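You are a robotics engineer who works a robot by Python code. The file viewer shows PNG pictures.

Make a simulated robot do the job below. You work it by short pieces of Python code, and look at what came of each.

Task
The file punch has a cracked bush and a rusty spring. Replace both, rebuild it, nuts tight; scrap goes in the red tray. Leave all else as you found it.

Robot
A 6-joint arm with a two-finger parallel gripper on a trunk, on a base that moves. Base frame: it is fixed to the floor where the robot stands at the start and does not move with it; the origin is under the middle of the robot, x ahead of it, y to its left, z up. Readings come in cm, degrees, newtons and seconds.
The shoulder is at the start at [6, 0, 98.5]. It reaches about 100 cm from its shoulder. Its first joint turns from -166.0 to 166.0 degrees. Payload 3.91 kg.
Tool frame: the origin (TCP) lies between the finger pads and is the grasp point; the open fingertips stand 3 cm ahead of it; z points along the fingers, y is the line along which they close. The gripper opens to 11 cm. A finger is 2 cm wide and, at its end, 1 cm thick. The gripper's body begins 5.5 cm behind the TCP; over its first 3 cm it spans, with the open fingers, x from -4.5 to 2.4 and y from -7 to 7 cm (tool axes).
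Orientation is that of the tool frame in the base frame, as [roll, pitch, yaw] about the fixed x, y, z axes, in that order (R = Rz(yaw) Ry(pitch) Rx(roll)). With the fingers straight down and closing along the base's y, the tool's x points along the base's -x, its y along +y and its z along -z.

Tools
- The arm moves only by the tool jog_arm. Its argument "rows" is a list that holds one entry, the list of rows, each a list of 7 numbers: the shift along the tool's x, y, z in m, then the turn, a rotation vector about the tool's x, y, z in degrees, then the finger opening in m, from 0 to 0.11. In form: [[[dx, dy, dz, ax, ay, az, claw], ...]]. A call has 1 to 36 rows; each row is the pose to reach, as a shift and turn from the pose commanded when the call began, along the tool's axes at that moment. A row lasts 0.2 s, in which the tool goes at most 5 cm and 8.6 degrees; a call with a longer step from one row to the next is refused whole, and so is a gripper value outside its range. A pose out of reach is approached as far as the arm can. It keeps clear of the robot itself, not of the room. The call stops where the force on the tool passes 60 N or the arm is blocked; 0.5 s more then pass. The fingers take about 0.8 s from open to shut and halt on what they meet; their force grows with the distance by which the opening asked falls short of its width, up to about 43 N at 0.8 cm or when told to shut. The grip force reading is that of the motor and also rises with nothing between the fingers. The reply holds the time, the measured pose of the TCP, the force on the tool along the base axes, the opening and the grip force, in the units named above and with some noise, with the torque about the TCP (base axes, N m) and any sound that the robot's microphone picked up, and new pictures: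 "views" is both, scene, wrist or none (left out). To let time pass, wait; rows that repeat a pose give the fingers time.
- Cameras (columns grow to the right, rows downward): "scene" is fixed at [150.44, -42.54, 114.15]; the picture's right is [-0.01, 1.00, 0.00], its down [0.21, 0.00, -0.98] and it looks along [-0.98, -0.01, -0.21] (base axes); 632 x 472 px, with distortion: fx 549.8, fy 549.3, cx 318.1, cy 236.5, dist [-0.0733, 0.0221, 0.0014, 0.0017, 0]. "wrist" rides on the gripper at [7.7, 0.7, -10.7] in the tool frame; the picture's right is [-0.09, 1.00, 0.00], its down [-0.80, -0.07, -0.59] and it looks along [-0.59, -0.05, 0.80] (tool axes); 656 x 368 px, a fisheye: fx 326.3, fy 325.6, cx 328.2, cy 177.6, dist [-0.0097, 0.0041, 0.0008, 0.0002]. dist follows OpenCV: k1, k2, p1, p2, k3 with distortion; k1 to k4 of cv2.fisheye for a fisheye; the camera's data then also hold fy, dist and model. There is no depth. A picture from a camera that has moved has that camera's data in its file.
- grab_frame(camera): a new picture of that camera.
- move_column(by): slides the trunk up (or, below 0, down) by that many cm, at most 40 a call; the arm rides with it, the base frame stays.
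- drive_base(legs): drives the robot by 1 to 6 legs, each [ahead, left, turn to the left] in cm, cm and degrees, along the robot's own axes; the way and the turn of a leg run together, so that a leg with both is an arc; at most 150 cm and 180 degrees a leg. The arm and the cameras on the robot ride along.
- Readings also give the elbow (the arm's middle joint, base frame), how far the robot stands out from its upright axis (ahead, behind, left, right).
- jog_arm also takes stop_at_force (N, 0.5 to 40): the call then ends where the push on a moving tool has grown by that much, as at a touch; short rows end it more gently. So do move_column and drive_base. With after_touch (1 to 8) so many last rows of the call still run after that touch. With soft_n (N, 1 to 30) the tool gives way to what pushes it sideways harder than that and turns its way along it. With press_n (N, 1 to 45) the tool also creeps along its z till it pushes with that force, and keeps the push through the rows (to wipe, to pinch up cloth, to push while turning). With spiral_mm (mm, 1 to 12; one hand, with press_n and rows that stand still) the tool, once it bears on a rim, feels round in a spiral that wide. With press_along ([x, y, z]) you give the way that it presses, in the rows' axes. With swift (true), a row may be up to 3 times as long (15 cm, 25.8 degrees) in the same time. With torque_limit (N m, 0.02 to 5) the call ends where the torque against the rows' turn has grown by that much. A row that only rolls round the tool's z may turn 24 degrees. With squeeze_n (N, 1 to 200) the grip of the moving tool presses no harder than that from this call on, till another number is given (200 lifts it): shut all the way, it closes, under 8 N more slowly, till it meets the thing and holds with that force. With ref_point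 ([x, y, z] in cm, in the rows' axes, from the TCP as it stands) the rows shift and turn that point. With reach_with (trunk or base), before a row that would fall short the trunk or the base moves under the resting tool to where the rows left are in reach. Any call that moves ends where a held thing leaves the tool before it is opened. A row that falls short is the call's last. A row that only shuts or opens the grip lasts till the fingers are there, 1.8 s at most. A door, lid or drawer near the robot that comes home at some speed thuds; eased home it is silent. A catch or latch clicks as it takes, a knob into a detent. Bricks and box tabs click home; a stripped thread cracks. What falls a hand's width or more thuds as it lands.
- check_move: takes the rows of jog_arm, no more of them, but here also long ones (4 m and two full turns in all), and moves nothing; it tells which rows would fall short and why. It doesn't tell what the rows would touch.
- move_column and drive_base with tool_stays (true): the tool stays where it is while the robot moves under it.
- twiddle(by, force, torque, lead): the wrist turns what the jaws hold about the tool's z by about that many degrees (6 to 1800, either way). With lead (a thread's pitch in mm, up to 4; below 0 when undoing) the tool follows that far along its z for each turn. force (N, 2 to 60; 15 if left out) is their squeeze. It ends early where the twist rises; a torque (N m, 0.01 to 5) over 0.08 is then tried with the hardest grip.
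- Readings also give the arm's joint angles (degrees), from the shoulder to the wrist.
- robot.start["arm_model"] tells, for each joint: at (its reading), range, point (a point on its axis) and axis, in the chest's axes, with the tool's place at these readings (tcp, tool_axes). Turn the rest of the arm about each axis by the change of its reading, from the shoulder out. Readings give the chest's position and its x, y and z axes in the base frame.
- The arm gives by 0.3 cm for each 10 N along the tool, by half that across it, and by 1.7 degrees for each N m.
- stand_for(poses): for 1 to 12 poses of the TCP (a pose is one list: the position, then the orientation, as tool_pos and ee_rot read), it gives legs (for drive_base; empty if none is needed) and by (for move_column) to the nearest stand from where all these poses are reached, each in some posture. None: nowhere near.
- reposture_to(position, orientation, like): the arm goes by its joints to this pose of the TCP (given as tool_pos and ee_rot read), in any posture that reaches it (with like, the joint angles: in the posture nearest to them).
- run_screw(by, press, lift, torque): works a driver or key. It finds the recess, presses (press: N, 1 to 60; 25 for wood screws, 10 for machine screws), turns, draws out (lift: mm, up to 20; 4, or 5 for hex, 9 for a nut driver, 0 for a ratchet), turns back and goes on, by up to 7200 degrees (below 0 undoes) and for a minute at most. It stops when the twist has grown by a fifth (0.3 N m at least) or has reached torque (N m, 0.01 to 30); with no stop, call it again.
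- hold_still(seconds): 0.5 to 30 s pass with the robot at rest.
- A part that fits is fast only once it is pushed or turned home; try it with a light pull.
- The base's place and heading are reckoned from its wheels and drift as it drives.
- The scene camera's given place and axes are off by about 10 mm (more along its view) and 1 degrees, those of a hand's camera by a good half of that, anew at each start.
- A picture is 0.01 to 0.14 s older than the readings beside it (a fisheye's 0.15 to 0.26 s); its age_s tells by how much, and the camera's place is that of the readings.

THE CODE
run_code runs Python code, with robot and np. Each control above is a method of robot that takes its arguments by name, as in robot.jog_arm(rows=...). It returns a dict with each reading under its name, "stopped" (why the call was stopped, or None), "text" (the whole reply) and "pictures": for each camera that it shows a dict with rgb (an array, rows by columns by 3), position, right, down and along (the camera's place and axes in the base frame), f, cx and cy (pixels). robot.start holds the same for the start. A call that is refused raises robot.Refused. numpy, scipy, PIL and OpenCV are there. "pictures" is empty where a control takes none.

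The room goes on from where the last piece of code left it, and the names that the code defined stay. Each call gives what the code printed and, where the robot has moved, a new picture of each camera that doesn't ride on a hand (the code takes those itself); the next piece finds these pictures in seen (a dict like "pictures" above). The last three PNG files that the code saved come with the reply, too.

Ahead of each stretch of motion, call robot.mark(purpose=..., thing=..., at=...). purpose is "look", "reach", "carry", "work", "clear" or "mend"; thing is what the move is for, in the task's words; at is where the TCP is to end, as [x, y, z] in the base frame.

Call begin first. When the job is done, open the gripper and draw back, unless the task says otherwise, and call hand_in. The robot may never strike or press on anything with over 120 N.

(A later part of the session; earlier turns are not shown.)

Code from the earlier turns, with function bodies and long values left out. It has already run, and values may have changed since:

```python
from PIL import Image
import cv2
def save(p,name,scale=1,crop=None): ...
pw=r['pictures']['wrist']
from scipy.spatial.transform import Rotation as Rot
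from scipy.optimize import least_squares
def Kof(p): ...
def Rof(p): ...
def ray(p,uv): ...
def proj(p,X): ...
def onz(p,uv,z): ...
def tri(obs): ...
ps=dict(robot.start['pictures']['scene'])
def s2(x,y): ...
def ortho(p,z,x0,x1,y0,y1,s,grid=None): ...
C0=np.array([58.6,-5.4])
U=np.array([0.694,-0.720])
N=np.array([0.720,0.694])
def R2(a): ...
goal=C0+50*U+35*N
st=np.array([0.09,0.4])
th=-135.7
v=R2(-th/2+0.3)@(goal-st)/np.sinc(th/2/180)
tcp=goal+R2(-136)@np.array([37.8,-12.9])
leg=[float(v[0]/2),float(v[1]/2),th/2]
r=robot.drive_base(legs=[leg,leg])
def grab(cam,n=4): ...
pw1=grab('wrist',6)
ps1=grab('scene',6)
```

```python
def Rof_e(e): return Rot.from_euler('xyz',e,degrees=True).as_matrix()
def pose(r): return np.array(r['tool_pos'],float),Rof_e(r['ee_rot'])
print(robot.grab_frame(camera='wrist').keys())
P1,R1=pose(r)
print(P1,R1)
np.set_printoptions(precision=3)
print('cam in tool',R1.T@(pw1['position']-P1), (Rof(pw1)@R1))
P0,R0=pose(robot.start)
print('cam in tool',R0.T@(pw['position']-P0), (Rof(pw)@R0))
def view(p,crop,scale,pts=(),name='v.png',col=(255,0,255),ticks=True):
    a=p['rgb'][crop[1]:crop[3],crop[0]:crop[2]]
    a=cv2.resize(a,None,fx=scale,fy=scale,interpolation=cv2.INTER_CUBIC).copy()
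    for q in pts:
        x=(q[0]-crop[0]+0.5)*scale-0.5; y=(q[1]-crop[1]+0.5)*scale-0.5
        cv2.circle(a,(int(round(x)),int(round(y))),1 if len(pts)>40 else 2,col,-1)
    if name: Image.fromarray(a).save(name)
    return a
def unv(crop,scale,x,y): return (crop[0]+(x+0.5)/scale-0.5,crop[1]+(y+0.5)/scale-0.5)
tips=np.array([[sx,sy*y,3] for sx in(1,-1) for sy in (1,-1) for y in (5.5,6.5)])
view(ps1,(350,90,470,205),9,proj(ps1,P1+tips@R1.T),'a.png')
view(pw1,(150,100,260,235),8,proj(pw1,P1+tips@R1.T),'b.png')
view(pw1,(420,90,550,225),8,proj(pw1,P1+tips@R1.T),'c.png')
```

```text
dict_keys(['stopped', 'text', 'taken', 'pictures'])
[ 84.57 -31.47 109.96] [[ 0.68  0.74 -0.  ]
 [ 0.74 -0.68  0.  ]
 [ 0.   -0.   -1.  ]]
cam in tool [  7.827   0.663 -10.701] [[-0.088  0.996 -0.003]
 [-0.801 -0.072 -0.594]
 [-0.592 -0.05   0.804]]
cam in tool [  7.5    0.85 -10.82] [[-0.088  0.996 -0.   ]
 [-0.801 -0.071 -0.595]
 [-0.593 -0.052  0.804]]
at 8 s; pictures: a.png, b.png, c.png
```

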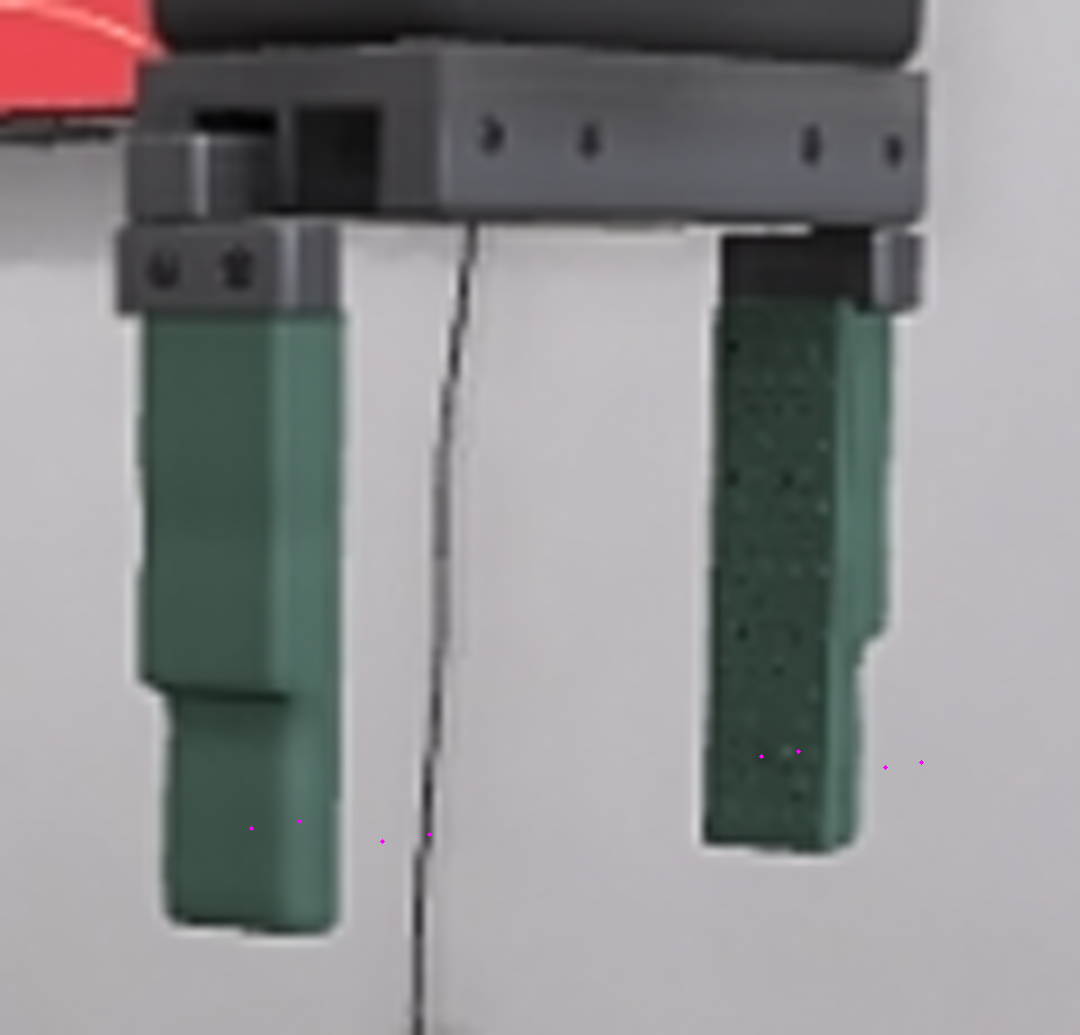

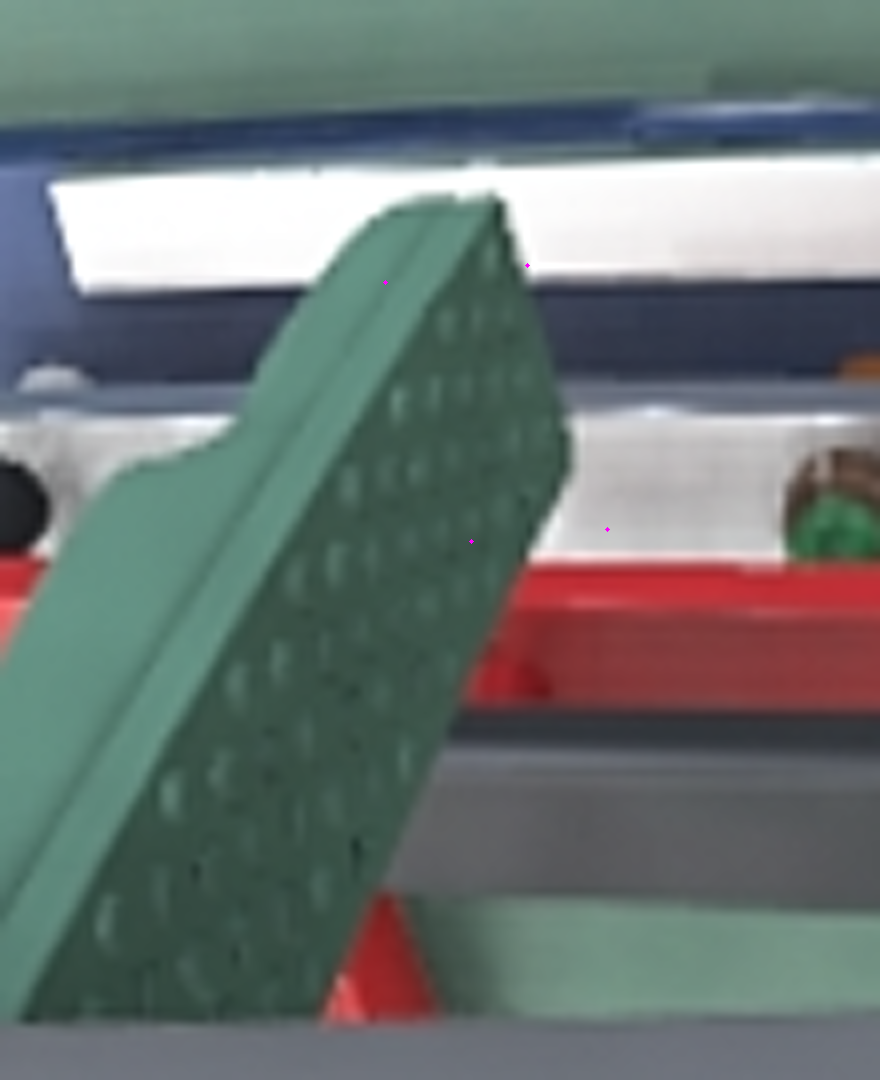

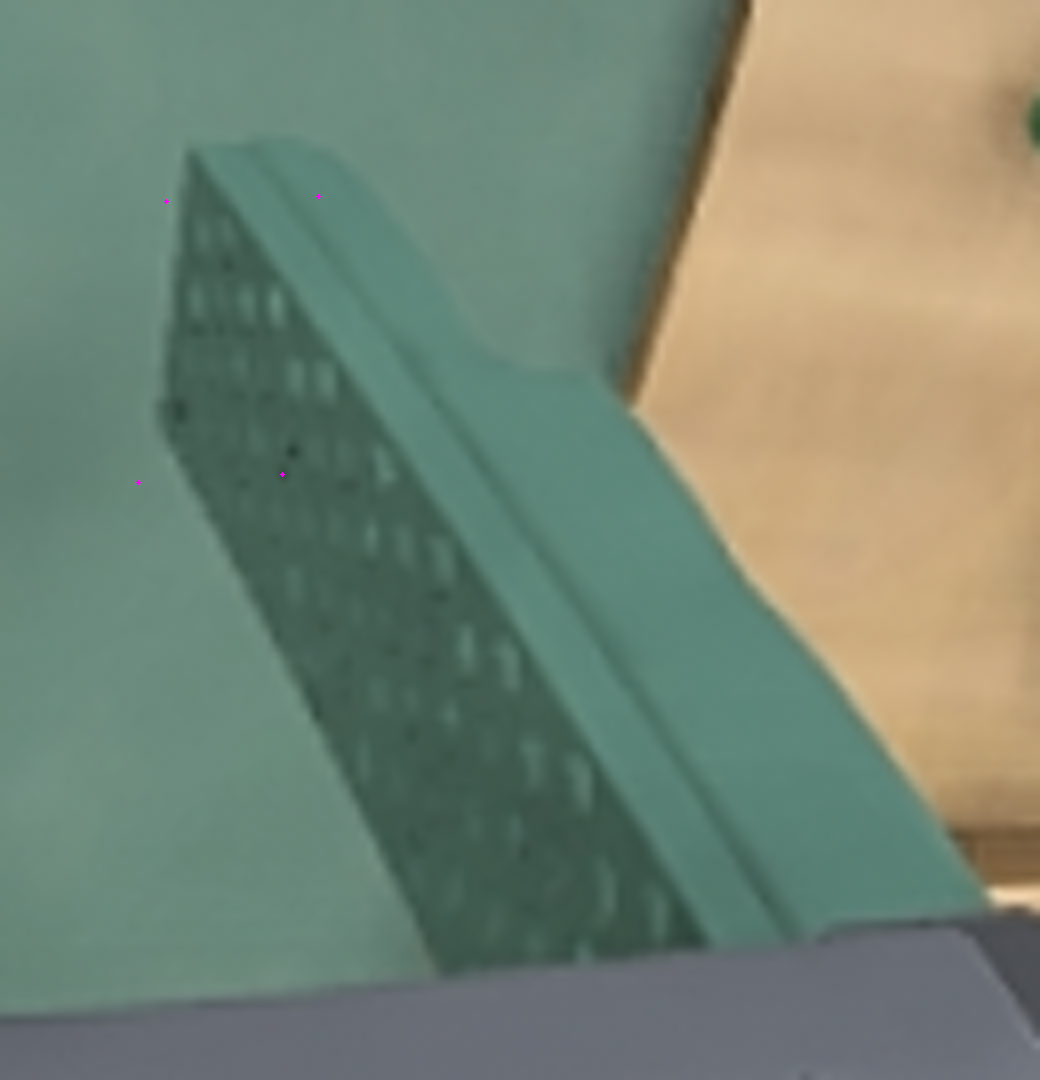

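```python
np.set_printoptions(precision=4)
for i in range(6):
    g=robot.grab_frame(camera='wrist'); q=g['pictures']['wrist']; print(g['taken'],q['position'],q['right'],q['along'])
print(r['pictures'].keys())
c=robot.check_move(rows=[[[0,0,0.01,0,0,0,0.11]]]); print(c)
```

```text
[ 90.36 -26.16 120.66] [ 0.675  -0.7378  0.0011] [-0.4379 -0.4019 -0.8042]
 [ 90.36 -26.16 120.66] [ 0.675  -0.7378  0.0011] [-0.4379 -0.4019 -0.8042]
 [ 90.36 -26.16 120.66] [ 0.675  -0.7378  0.0011] [-0.4379 -0.4019 -0.8042]
 [ 90.36 -26.16 120.66] [ 0.675  -0.7378  0.0011] [-0.4379 -0.4019 -0.8042]
 [ 90.36 -26.16 120.66] [ 0.675  -0.7378  0.0011] [-0.4379 -0.4019 -0.8042]
 [ 90.36 -26.16 120.66] [ 0.675  -0.7378  0.0011] [-0.4379 -0.4019 -0.8042]
dict_keys(['scene'])
{'stopped': None, 'text': 'every row is in reach', 'every row is in reach': '', 'pictures': {}}
at 8 s; pictures: scene
```

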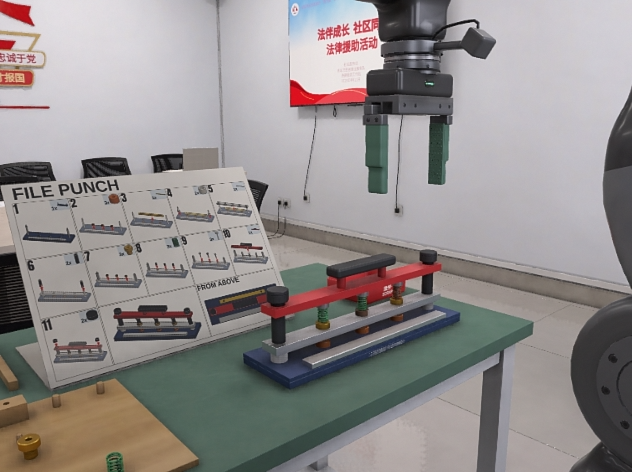

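```python
Rt0=np.array(robot.start['arm_model']['tool_axes']).T
Rt0=Rot.from_matrix(Rt0).as_matrix()
MR=Rot.from_matrix(Rof(pw)@Rt0).as_matrix()   # rows: cam axes in tool frame
MP=np.array([7.70,0.72,-10.70])
def toolpose(p):
    Rc=Rot.from_matrix(Rof(p)).as_matrix(); R=Rc.T@MR
    return np.array(p['position'])-R@MP,R
print(toolpose(pw1),Rot.from_matrix(toolpose(pw1)[1]).as_euler('xyz',degrees=True))
view(ps1,(235,275,345,395),9,(),'a.png')
view(ps1,(385,240,470,335),11,(),'b.png')
a=view(pw1,(110,105,180,210),9,(),None); b=view(pw1,(345,105,415,210),9,(),None)
Image.fromarray(np.hstack([a,b])).save('c.png')
```

```text
(array([ 84.6349, -31.3513, 109.9562]), array([[ 0.6757,  0.7371,  0.0008],
       [ 0.7371, -0.6757, -0.0002],
       [ 0.0004,  0.0007, -1.    ]])) [179.9584  -0.0244  47.4883]
at 8 s; pictures: a.png, b.png, c.png
```

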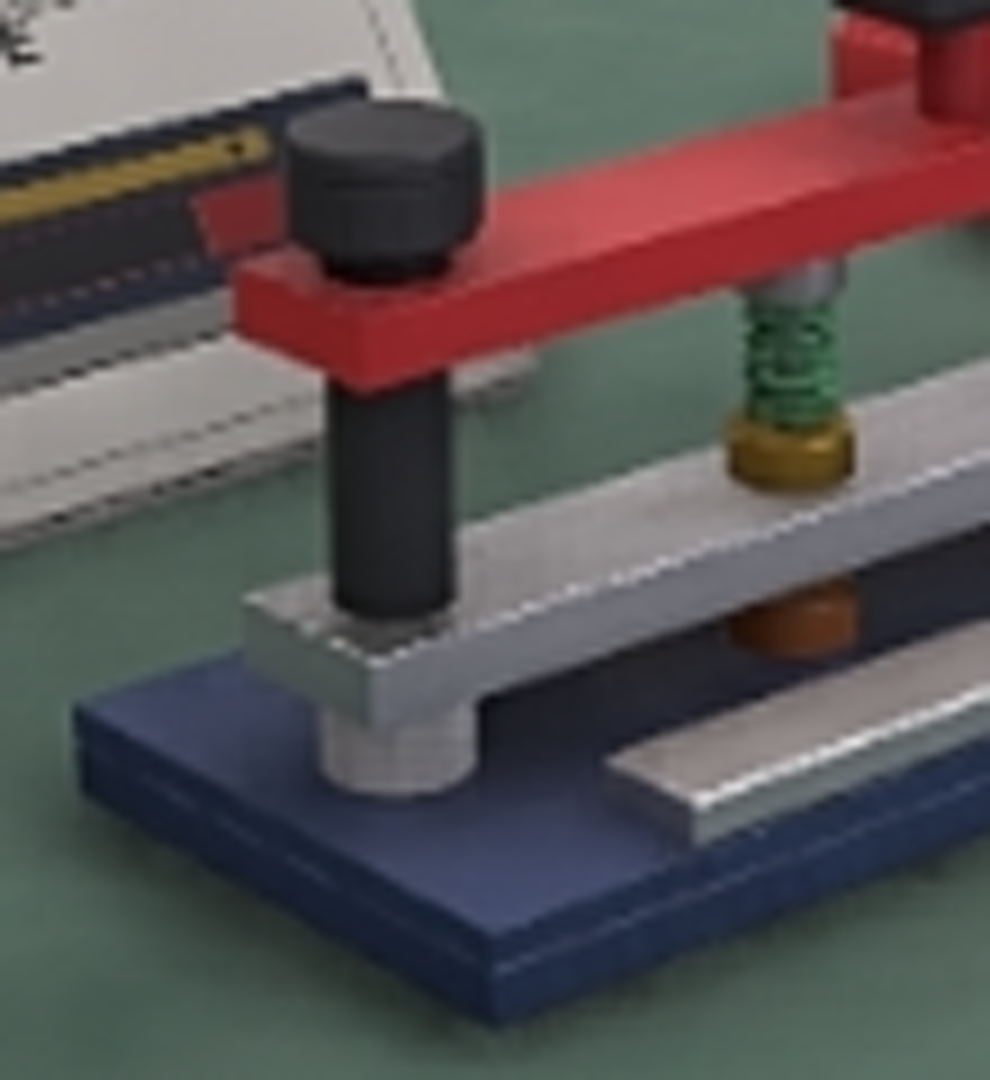

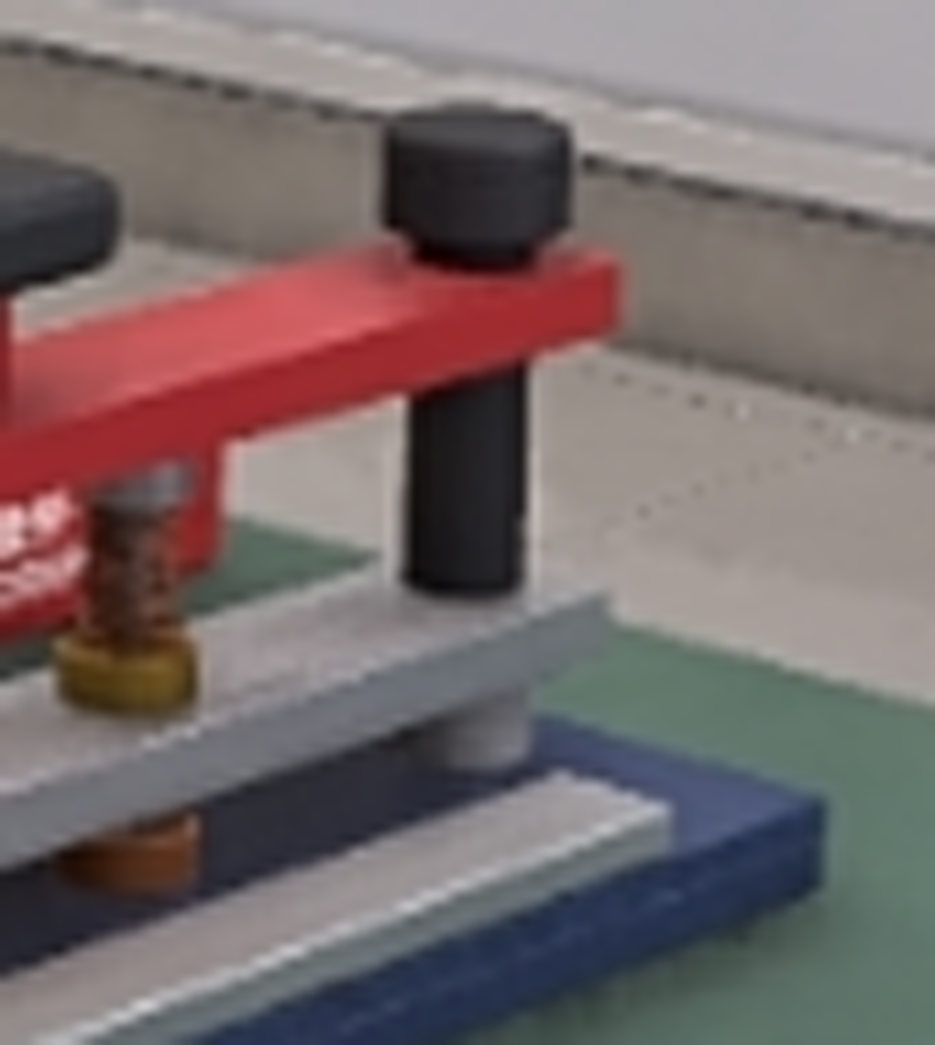

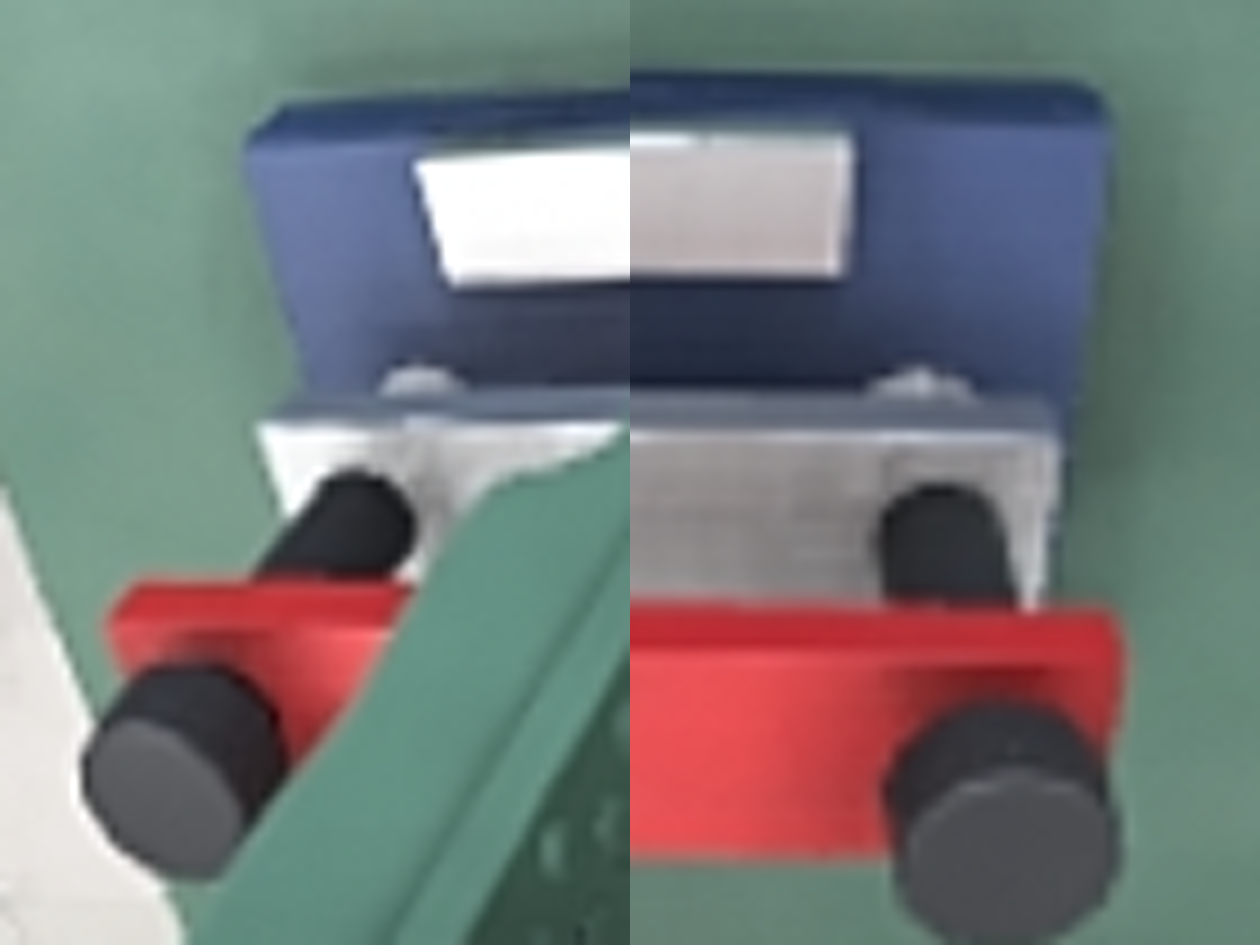

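```python
V={'s':ps1,'w1':pw1}
OBS=[]  # (view,name,uv,sigma)
def add(v,crop,scale,d,off=(0,0),sg=0.4):
    for k,(x,y) in d.items(): OBS.append((v,k,np.array(unv(crop,scale,x-off[0],y-off[1])),sg))
add('s',(235,275),9,dict(nutB=(385,135),redBf=(365,316),redBb=(233,266),gBf=(375,662),gBb=(245,597),stBf=(700,802),stBb=(605,762),bBf=(495,937),bBb=(73,708)))
add('s',(385,240),11,dict(nutA=(478,125),redAf=(620,258),gAf=(608,592),stAf=(670,806),stAb=(562,772),bAf=(826,799)))
add('w1',(110,105),9,dict(bAf=(245,150),stAf=(415,160),stAb=(450,288),gAf=(257,424),redAf=(105,628),nutA=(165,800)))
add('w1',(345,105),9,dict(bBf=(1113,125),stBf=(852,135),stBb=(843,274),gBf=(1059,433),redBf=(1126,655),nutB=(1008,865)),off=(630,0))
add('s',(0,340),5,dict(brd=(992,593),nbush=(142,496)))
add('w1',(490,70),7,dict(brd=(180,88),nbush=(522,642)))
add('s',(0,0),1,dict(tc=(533,321.5)),sg=0.8); add('w1',(0,0),2,dict(tc=(167,141)),sg=0.8)
TW=[((1,-5.5,3),unv((150,100),8,500,197)),((-1,-5.5,3),unv((150,100),8,574,457)),((1,5.5,3),unv((420,90),8,190,150)),((-1,5.5,3),unv((420,90),8,159,425))]
TS=[('w1',(-1,-5.5,3),unv((350,90),9,703,843)),('w1',(1,-5.5,3),unv((350,90),9,822,853)),('w1',(1,5.5,3),unv((350,90),9,340,932))]
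XC=np.zeros(12)
def wcam(p,x=None):
    x=XC if x is None else x
    P,R=toolpose(p); q=dict(p); M=MR@Rot.from_rotvec(np.radians(x[3:6])).as_matrix().T
    A=M@R.T; q['position']=P+R@(MP+x[:3]); q['right'],q['down'],q['along']=A; return q
def tcam(x=None):
    x=XC if x is None else x
    q=dict(pw); M=MR@Rot.from_rotvec(np.radians(x[3:6])).as_matrix().T
    q['position']=MP+x[:3]; q['right'],q['down'],q['along']=M; return q
def scam(p,x=None):
    x=XC if x is None else x
    q=dict(p); A=Rot.from_matrix(Rof(ps)).as_matrix()@Rot.from_rotvec(np.radians(x[9:12])).as_matrix().T
    q['position']=ps['position']+x[6:9]; q['right'],q['down'],q['along']=A; return q
def cam(p,x=None): return wcam(p,x) if p['model']=='fisheye' else scam(p,x)
PT={}
SAMEZ=[('nutA','nutB'),('redAf','redBf'),('gAf','gBf'),('bAf','bBf'),('stAf','stBf'),('stAb','stBb'),('stAf','stAb'),('stBf','stBb')]
def BA(verbose=True):
    global XC
    from collections import Counter
    cnt=Counter(o[1] for o in OBS); names=[n for n in cnt if cnt[n]>=2]
    X0=[tri([(cam(V[v]),uv) for v,k,uv,s in OBS if k==n])[0] for n in names]
    ob=[o for o in OBS if o[1] in names]; idx={n:i for i,n in enumerate(names)}
    byv={}
    for i,o in enumerate(ob): byv.setdefault(o[0],[]).append(i)
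    UV=np.array([o[2] for o in ob]); SG=np.array([o[3] for o in ob])
    def f(z,raw=False):
        x=z[:12]; X=z[12:].reshape(-1,3); e=np.zeros((len(ob),2))
        for v,ii in byv.items(): e[ii]=proj(cam(V[v],x),X[[idx[ob[i][1]] for i in ii]])-UV[ii]
        tc=tcam(x); e2=np.array([proj(tc,a)-b for a,b in TW]); s_=scam(ps,x)
        e3=np.array([proj(s_,toolpose(V[v])[0]+toolpose(V[v])[1]@np.array(a))-b for v,a,b in TS])
        if raw: return e,e2,e3
        ez=[(X[idx[a],2]-X[idx[b],2])/0.02 for a,b in SAMEZ if a in idx and b in idx]
        return np.r_[(e/SG[:,None]).ravel(),e2.ravel()/0.5,e3.ravel()/0.5,ez,x[:3]/0.5,x[3:6]/0.6,x[6:9]/[3,3,1],x[9:12]/[1,1,2]]
    s=least_squares(f,np.r_[XC,np.ravel(X0)],loss='soft_l1',f_scale=2)
    XC=s.x[:12].copy(); cov=np.linalg.inv(s.jac.T@s.jac); sd=np.sqrt(np.diag(cov))
    for n,i in idx.items(): PT[n]=s.x[12+3*i:15+3*i]
    e,e2,e3=f(s.x,True)
    if verbose:
        print('XC',XC.round(2),'\nsd',sd[:12].round(2)); print('rms',np.sqrt((e**2).mean()).round(2),'tips',e2.round(1).tolist(),e3.round(1).tolist())
        for n,i in idx.items(): print(n,PT[n].round(2),sd[12+3*i:15+3*i].round(2),[(o[0],e[j].round(1).tolist()) for j,o in enumerate(ob) if o[1]==n and np.abs(e[j]).max()>0.6])
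BA()
d=PT['nutB']-PT['nutA']; print(np.linalg.norm(d),np.degrees(np.arctan2(d[1],d[0])))
```

```text
XC [-0.32 -0.08  0.26  0.18 -0.41 -0.54 -2.05  2.03  0.19 -0.73  0.77  0.46] 
sd [0.11 0.09 0.07 0.27 0.46 0.22 0.72 0.27 0.39 0.35 0.36 0.29]
rms 0.24 tips [[-0.2, -0.8], [0.5, 1.0], [-0.1, -1.1], [-0.2, 0.9]] [[-0.4, 0.0], [0.4, 0.0], [-0.1, -0.2]]
nutB [ 76.85 -47.78  92.4 ] [0.19 0.25 0.27] []
redBf [ 79.26 -47.87  90.28] [0.18 0.25 0.28] []
gBf [ 79.2  -47.9   84.79] [0.22 0.27 0.34] []
stBf [ 79.86 -43.04  82.82] [0.21 0.23 0.35] []
stBb [ 78.23 -44.57  82.82] [0.23 0.25 0.35] []
bBf [ 82.51 -45.99  82.  ] [0.21 0.26 0.36] []
nutA [ 55.08 -23.49  92.4 ] [0.42 0.17 0.27] []
redAf [ 55.06 -21.19  90.28] [0.42 0.19 0.28] []
gAf [ 55.08 -21.15  84.79] [0.45 0.22 0.34] []
stAf [ 59.91 -21.09  82.82] [0.39 0.21 0.35] []
stAb [ 58.21 -22.58  82.82] [0.41 0.21 0.35] []
bAf [ 57.32 -18.18  82.  ] [0.43 0.23 0.36] []
brd [ 98.65 -54.29  80.95] [0.25 0.32 0.4 ] []
nbush [ 99.08 -71.96  83.12] [0.29 0.57 0.43] []
tc [57.37 -5.27 80.14] [0.5  0.35 0.43] [('s', [-0.7, 0.1])]
32.61971967403308 -48.13755253238002
at 8 s; pictures: none, as the robot has not moved
```

```python
from scipy.ndimage import gaussian_filter1d
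from scipy.spatial.transform import Slerp
ST={'op':11.0}
def Rdown(yaw): return Rof_e([180,0,yaw])
def now():
    return toolpose(robot.grab_frame(camera='wrist')['pictures']['wrist'])
def mkrows(wps,R=None,op=None,vmax=3.5,rnd=1.5,wmax=7.0,opat=(0,1),rotat=(0,1),base=None,nmin=2):
    P0,R0=base if base is not None else now()
    pts=np.array([P0]+[np.array(w,float) for w in wps])
    seg=np.linalg.norm(np.diff(pts,axis=0),axis=1); s=np.r_[0,np.cumsum(seg)]; L=max(s[-1],1e-6)
    M=600; ss=np.linspace(0,L,M); path=np.stack([np.interp(ss,s,pts[:,i]) for i in range(3)],1)
    if len(wps)>1 and rnd>0:
        ext=np.r_[2*path[0]-path[:0:-1],path,2*path[-1]-path[-2::-1]]
        path=gaussian_filter1d(ext,rnd/L*M,axis=0,mode='nearest')[M-1:2*M-1]
        path[0]=pts[0]; path[-1]=pts[-1]
    rv=np.zeros(3) if R is None else np.degrees(Rot.from_matrix(R0.T@R).as_rotvec())
    n=int(max(nmin,np.ceil(L*1.4/vmax),np.ceil(np.linalg.norm(rv)*1.4/wmax/(rotat[1]-rotat[0])))); n=min(n,36)
    t=np.arange(1,n+1)/n; a=0.28
    f=np.where(t<a,t*t/(2*a),np.where(t<1-a,t-a/2,1-a-(1-t)**2/(2*a)))/(1-a)
    o0=ST['op']; o1=o0 if op is None else op; rows=[]
    for fi in f:
        p=np.array([np.interp(fi*L,ss,path[:,i]) for i in range(3)]); d=R0.T@(p-P0)/100
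        g=np.clip((fi-rotat[0])/(rotat[1]-rotat[0]),0,1); h=np.clip((fi-opat[0])/(opat[1]-opat[0]),0,1)
        rows.append([*map(float,d),*map(float,rv*g),float((o0+(o1-o0)*h)/100)])
    return rows
def brief(r):
    P,R=now(); e=Rot.from_matrix(R).as_euler('xyz',degrees=True)
    keys=['force','moment','opening','grip_force']
    std={'stopped','text','clock','tool_pos','ee_rot','elbow','trunk travel left (down, up)','robot x, y, heading','stands out','chest position','chest axes','pictures','joint angles',*keys}
    print('t',r.get('clock'),'P',P.round(2),'e',e.round(2),{k:r.get(k) for k in keys},'J',r.get('joint angles'),'stop:',r['stopped'],{k:v for k,v in r.items() if k not in std})
def jog(rows,**kw):
    r=robot.jog_arm(rows=[rows],**kw); ST['op']=rows[-1][6]*100; ST['r']=r; brief(r); return r
def go(wps,R=None,op=None,kw={},**k): return jog(mkrows(wps,R,op,**k),**kw)
def mark(p,t,at): robot.mark(purpose=p,thing=t,at=[round(float(a),1) for a in at])
import time
def snap(name,n=4):
    time.sleep(0.3); V[name]=grab('wrist',n); V['s'+name]=grab('scene',n); return V[name],V['s'+name]
YAW=41.9; RD=Rdown(YAW)
tgt=PT['nutB']+[0,0,8.0]
mark('reach','near nut',PT['nutB']+[0,0,1.6])
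go([tgt],RD,5.5)
w,s=snap('w2'); save(w,'w.png',2)
```

```text
t 11.3 P [ 76.55 -47.86 100.47] e [-179.81   -0.08   42.13] {'force': [0.2, 0.3, -0.1], 'moment': [0.02, -0.01, -0.01], 'opening': 5.56, 'grip_force': 0.0} J [1.3, 30.2, 0.0, 80.2, -0.2, 69.6, 4.1] stop: None {"joints allow a turn about the tool's z of": [160.0, -170.0]}
at 11 s; pictures: scene, w.png
```

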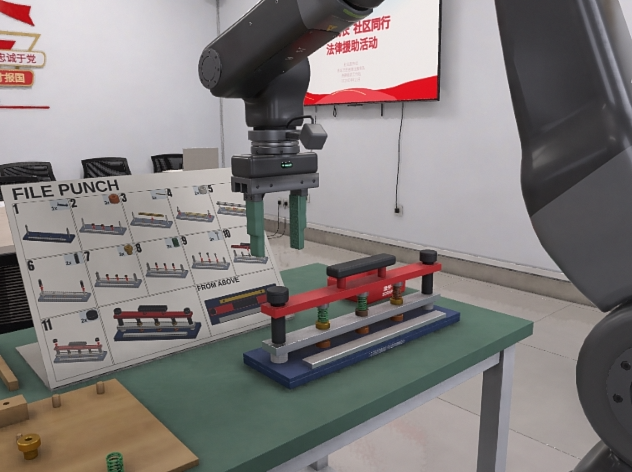

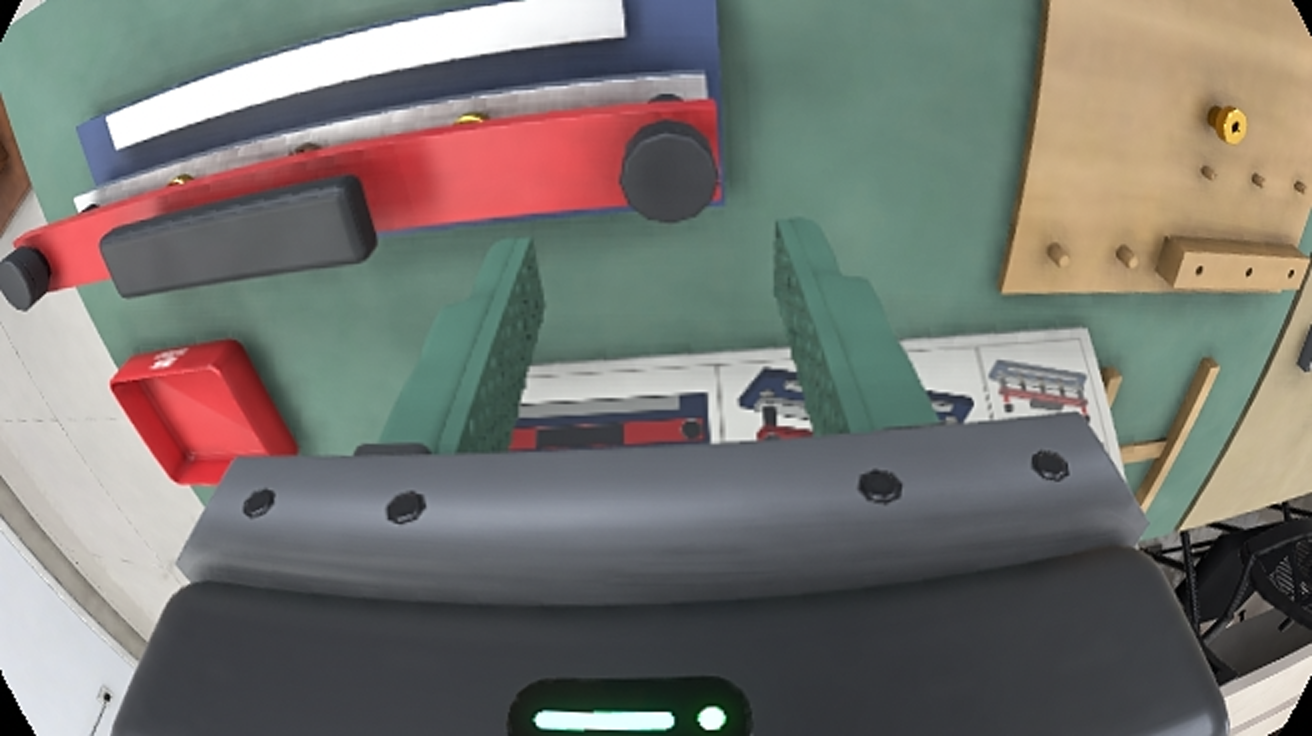

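```python
w=wcam(V['w2']); pp=[proj(w,PT[k]) for k in PT]
view(w,(255,0,400,175),6,pp,'a.png')
view(w,(0,45,90,160),9,pp,'b.png')
view(w,(490,30,656,160),8,pp,'c.png')
print(toolpose(V['w2']))
```

```text
(array([ 76.5546, -47.8646, 100.4711]), array([[ 0.7416,  0.6708, -0.0011],
       [ 0.6708, -0.7416,  0.0034],
       [ 0.0015, -0.0033, -1.    ]]))
at 11 s; pictures: a.png, b.png, c.png
```

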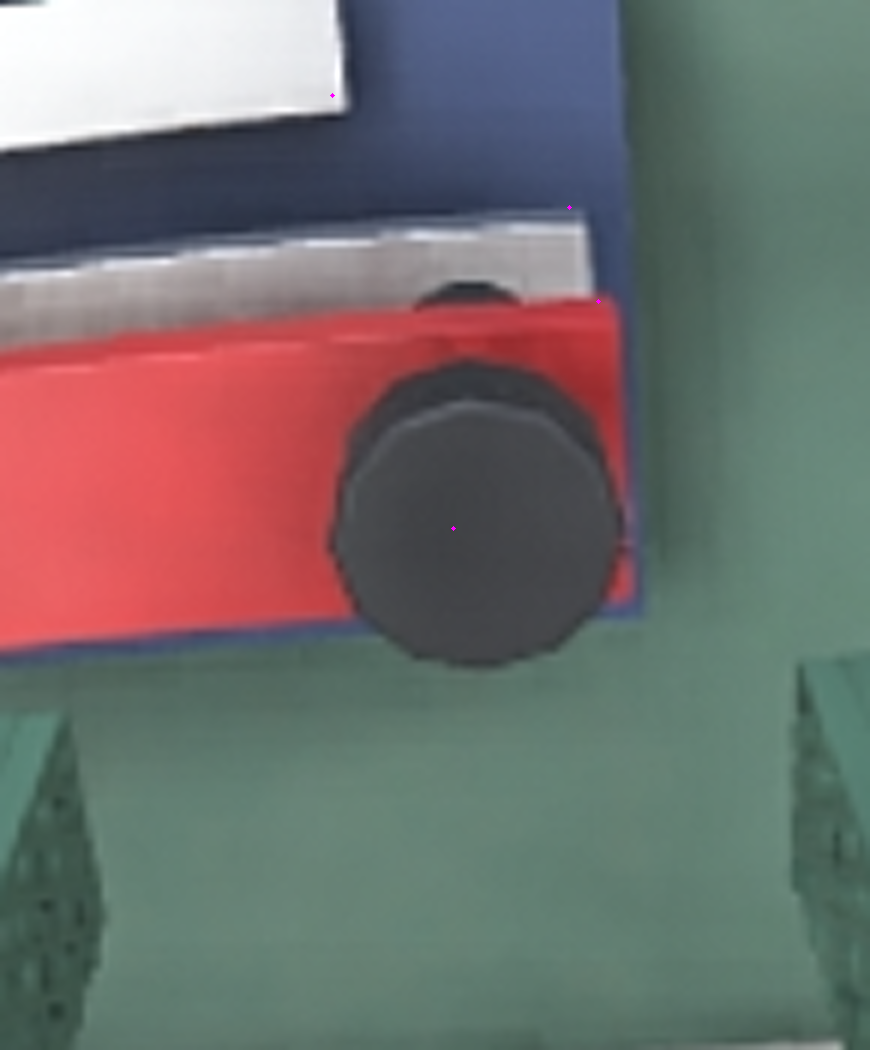

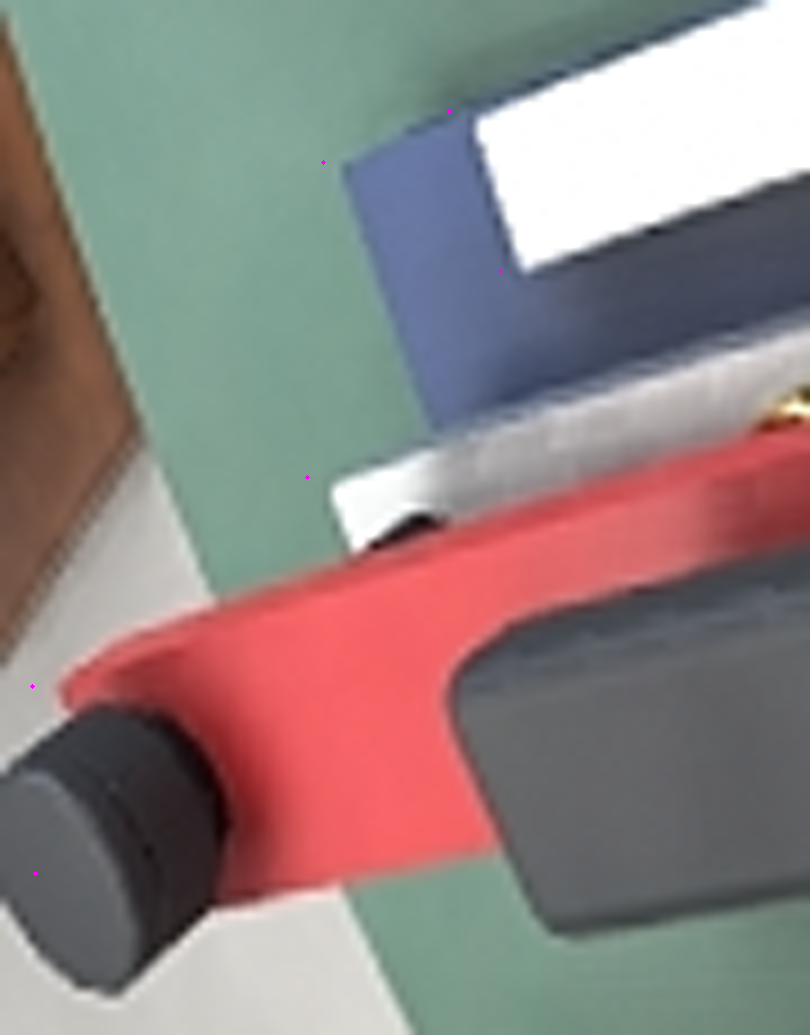

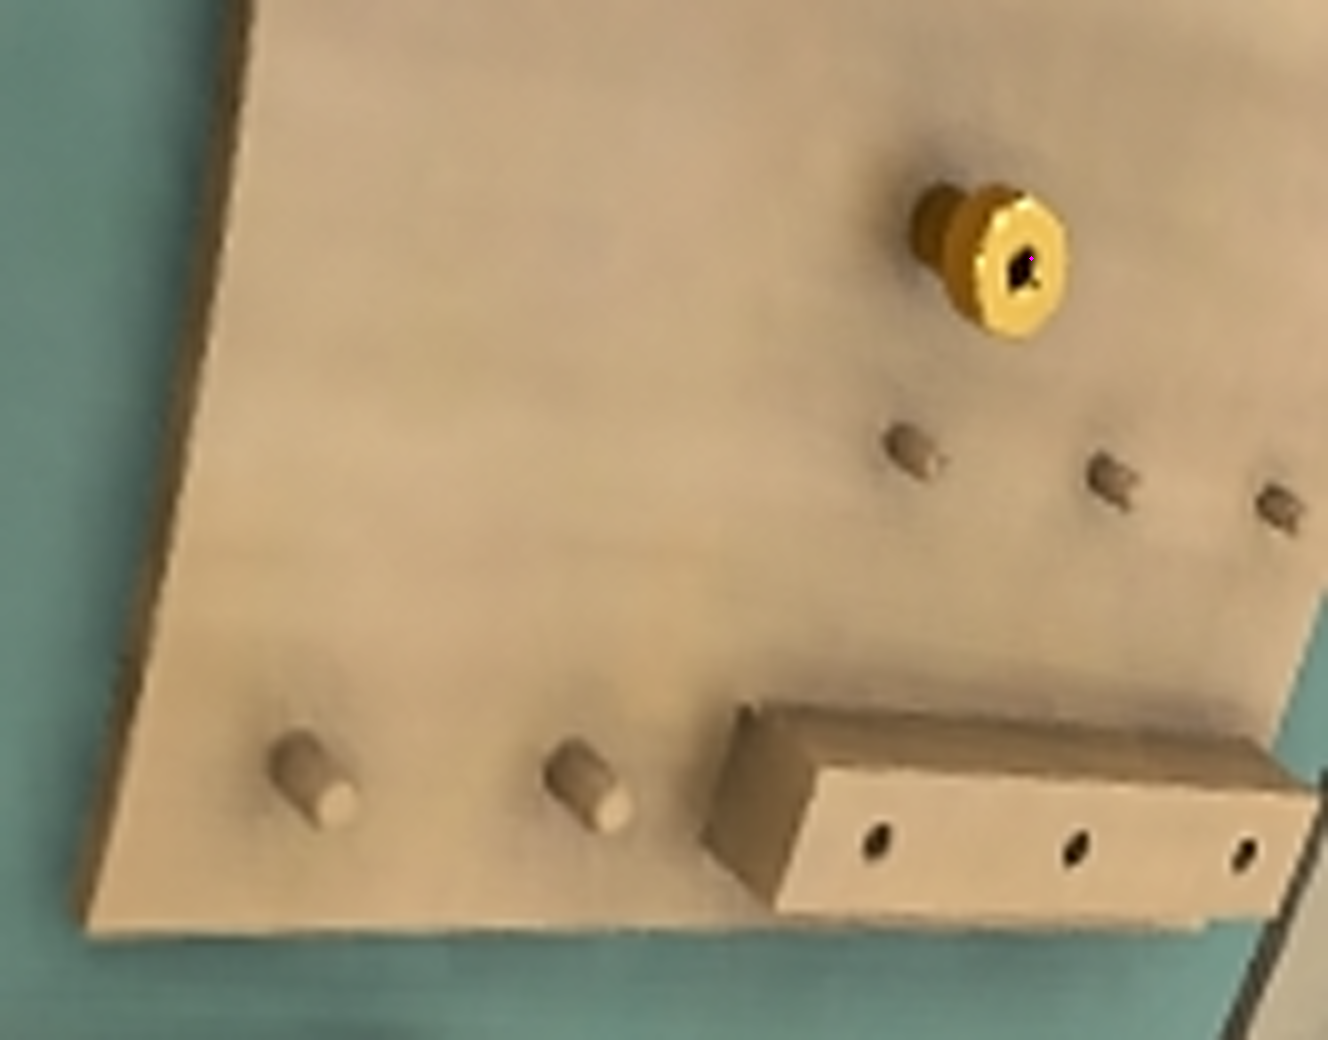

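```python
s=scam(V['sw2']); P,R=toolpose(V['w2'])
tp=np.array([[sx,sy*y,3] for sx in(1,-1) for sy in (1,-1) for y in (2.78,3.78)])
view(s,(235,215,320,305),11,proj(s,P+tp@R.T),'a.png')
view(s,(0,370,130,472),9,[],'b.png')
w=wcam(V['w2'])
view(w,(230,100,430,175),6,proj(w,P+tp@R.T),'c.png')
```

```text
at 11 s; pictures: a.png, b.png, c.png
```

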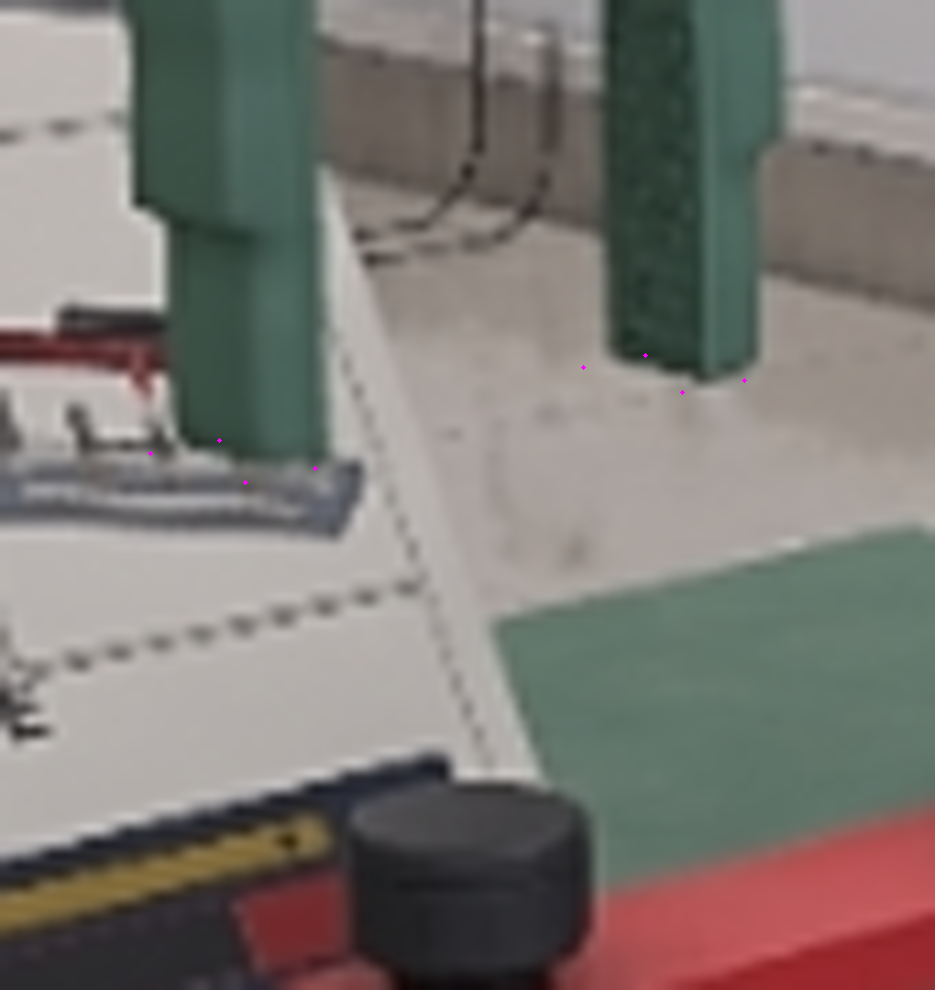

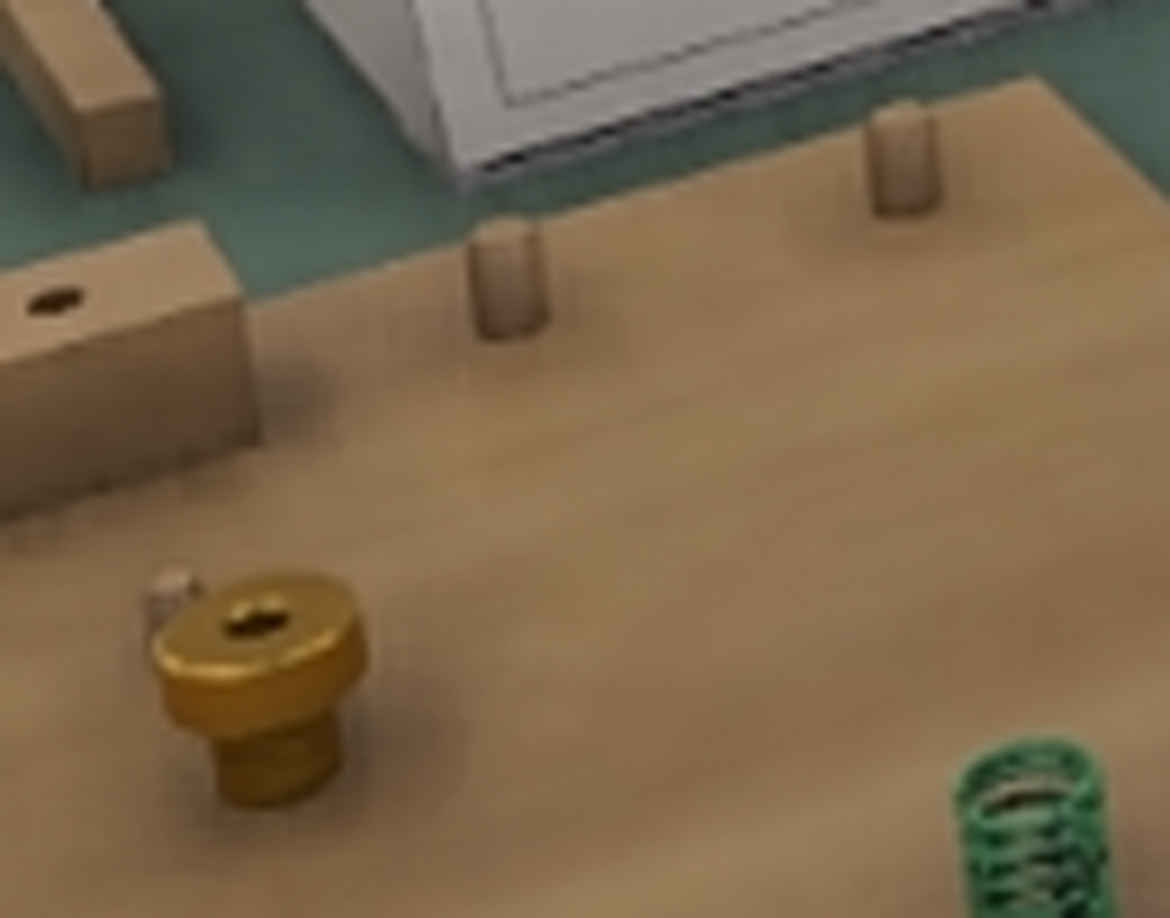

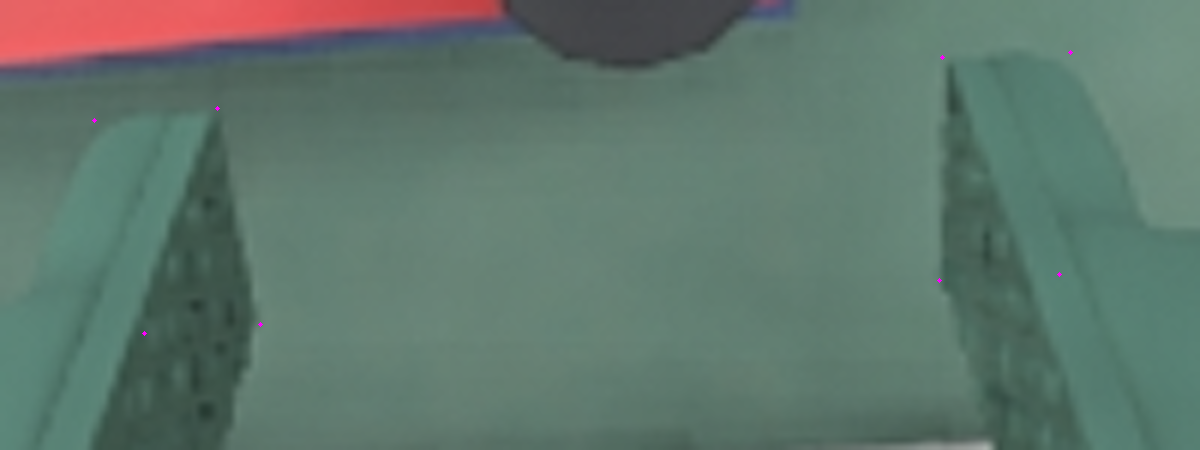

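```python
add('w2',(255,0),6,dict(stBb=(347,110),gBf=(586,222),redBf=(621,316),redBb=(636,598),nutB=(476,534),bBb=(645,615)))
add('w2',(0,45),9,dict(bAf=(341,168),stAf=(474,122),stAb=(524,273),gAf=(331,490),redAf=(57,692),nutA=(56,882)))
add('w2',(490,30),8,dict(nbush=(1021,268),brd2=(87,935),h1=(876,842),h2=(1076,849),h3=(1245,855),blkf=(819,768),blkb=(774,912),peg1=(337,803),peg2=(612,810),sp1=(933,465)))
add('s',(0,370),9,dict(brd2=(1034,74),h1=(55,300),blkf=(243,293),blkb=(200,221),peg1=(900,113),peg2=(504,231),sp1=(173,583)))
add('w1',(490,70),7,dict(h2=(533,950),h3=(658,950)))
TS+= [('w2',(-0.95,-2.78,3),unv((235,215),11,611,354)),('w2',(0.95,-2.78,3),unv((235,215),11,703,382))]
TW=[((a[0]*0.95,a[1],a[2]),b) for a,b in TW]
TS[:3]=[(v,(a[0]*0.95,a[1],a[2]),b) for v,a,b in TS[:3]]
SAMEZ+=[('redBf','redBb'),('bBf','bBb'),('h1','h2'),('h2','h3'),('blkf','blkb'),('blkf','h1'),('brd','brd2'),('peg1','peg2')]
BA()
d=PT['nutB']-PT['nutA']; print(np.linalg.norm(d),np.degrees(np.arctan2(d[1],d[0])))
```

```text
XC [-0.35 -0.13  0.18  0.06 -0.2  -0.71 -0.89  2.23  0.67 -0.56  0.42  0.83] 
sd [0.03 0.03 0.04 0.08 0.08 0.07 0.14 0.14 0.14 0.07 0.11 0.11]
rms 0.25 tips [[0.6, -0.3], [0.6, -0.2], [-0.5, 0.0], [-0.4, 0.1]] [[0.2, -0.1], [-0.0, -0.1], [0.0, -0.3], [0.1, -0.8], [0.1, -1.1]]
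nutB [ 76.81 -48.1   91.97] [0.04 0.03 0.07] []
redBf [ 79.23 -48.23  89.8 ] [0.03 0.03 0.06] []
redBb [ 76.72 -50.59  89.8 ] [0.04 0.04 0.06] []
gBf [ 79.15 -48.27  84.18] [0.04 0.04 0.08] []
stBf [ 79.83 -43.27  82.2 ] [0.07 0.05 0.07] []
stBb [ 78.14 -44.86  82.2 ] [0.04 0.04 0.07] []
bBf [ 82.53 -46.26  81.37] [0.07 0.06 0.08] []
bBb [ 74.32 -53.77  81.36] [0.05 0.05 0.08] []
nutA [ 54.6  -23.51  91.98] [0.1  0.07 0.07] []
redAf [ 54.59 -21.19  89.79] [0.1  0.07 0.06] []
gAf [ 54.52 -21.14  84.17] [0.1  0.08 0.08] []
stAf [ 59.48 -21.06  82.2 ] [0.08 0.07 0.07] []
stAb [ 57.84 -22.56  82.2 ] [0.08 0.07 0.07] []
bAf [ 56.86 -18.06  81.37] [0.1  0.08 0.08] []
brd [ 98.98 -54.64  80.33] [0.07 0.07 0.09] []
nbush [ 99.47 -72.73  82.43] [0.07 0.09 0.09] []
tc [56.98 -4.99 79.58] [0.32 0.2  0.25] [('s', [-0.8, 0.2]), ('w1', [-0.6, -0.4])]
brd2 [ 80.78 -70.79  80.33] [0.06 0.08 0.09] []
h1 [ 92.38 -79.45  82.59] [0.07 0.11 0.09] []
h2 [ 96.08 -83.72  82.59] [0.08 0.15 0.09] []
h3 [ 99.74 -87.94  82.59] [0.09 0.17 0.09] [('w1', [0.0, -0.6])]
blkf [ 92.02 -77.03  82.58] [0.06 0.1  0.08] []
blkb [ 90.08 -78.76  82.58] [0.07 0.1  0.09] []
peg1 [ 85.04 -70.97  81.77] [0.06 0.09 0.09] []
peg2 [ 88.69 -75.18  81.77] [0.06 0.1  0.09] []
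sp1 [ 96.91 -75.4   81.31] [0.07 0.1  0.09] []
33.135378418673504 -47.8963135956828
at 11 s; pictures: none, as the robot has not moved
```

```python
YAW=42.1; RD=Rdown(YAW)
NB=PT['nutB'].copy()
mark('reach','near nut',[NB[0],NB[1],93.45])
go([[NB[0],NB[1],93.45]],RD,4.2,vmax=2.5)
w,s=snap('w3'); P,R=toolpose(w)
def circ(c,r,n=40): a=np.linspace(0,2*np.pi,n,endpoint=False); return np.array(c)+np.c_[r*np.cos(a),r*np.sin(a),0*a]
view(wcam(w),(255,80,405,225),7,proj(wcam(w),circ(NB,1.5)),'a.png')
view(scam(s),(245,255,315,325),11,proj(scam(s),circ(NB,1.5,16)),'b.png')
```

```text
t 12.6 P [ 77.17 -48.05  93.5 ] e [179.97  -0.19  41.81] {'force': [-0.1, -0.2, -0.8], 'moment': [-0.01, -0.03, 0.03], 'opening': 4.2, 'grip_force': 0.1} J [0.9, 35.2, 0.0, 85.2, 0.1, 59.6, 4.7] stop: None {"joints allow a turn about the tool's z of": [160.0, -170.0]}
at 13 s; pictures: scene, a.png, b.png
```

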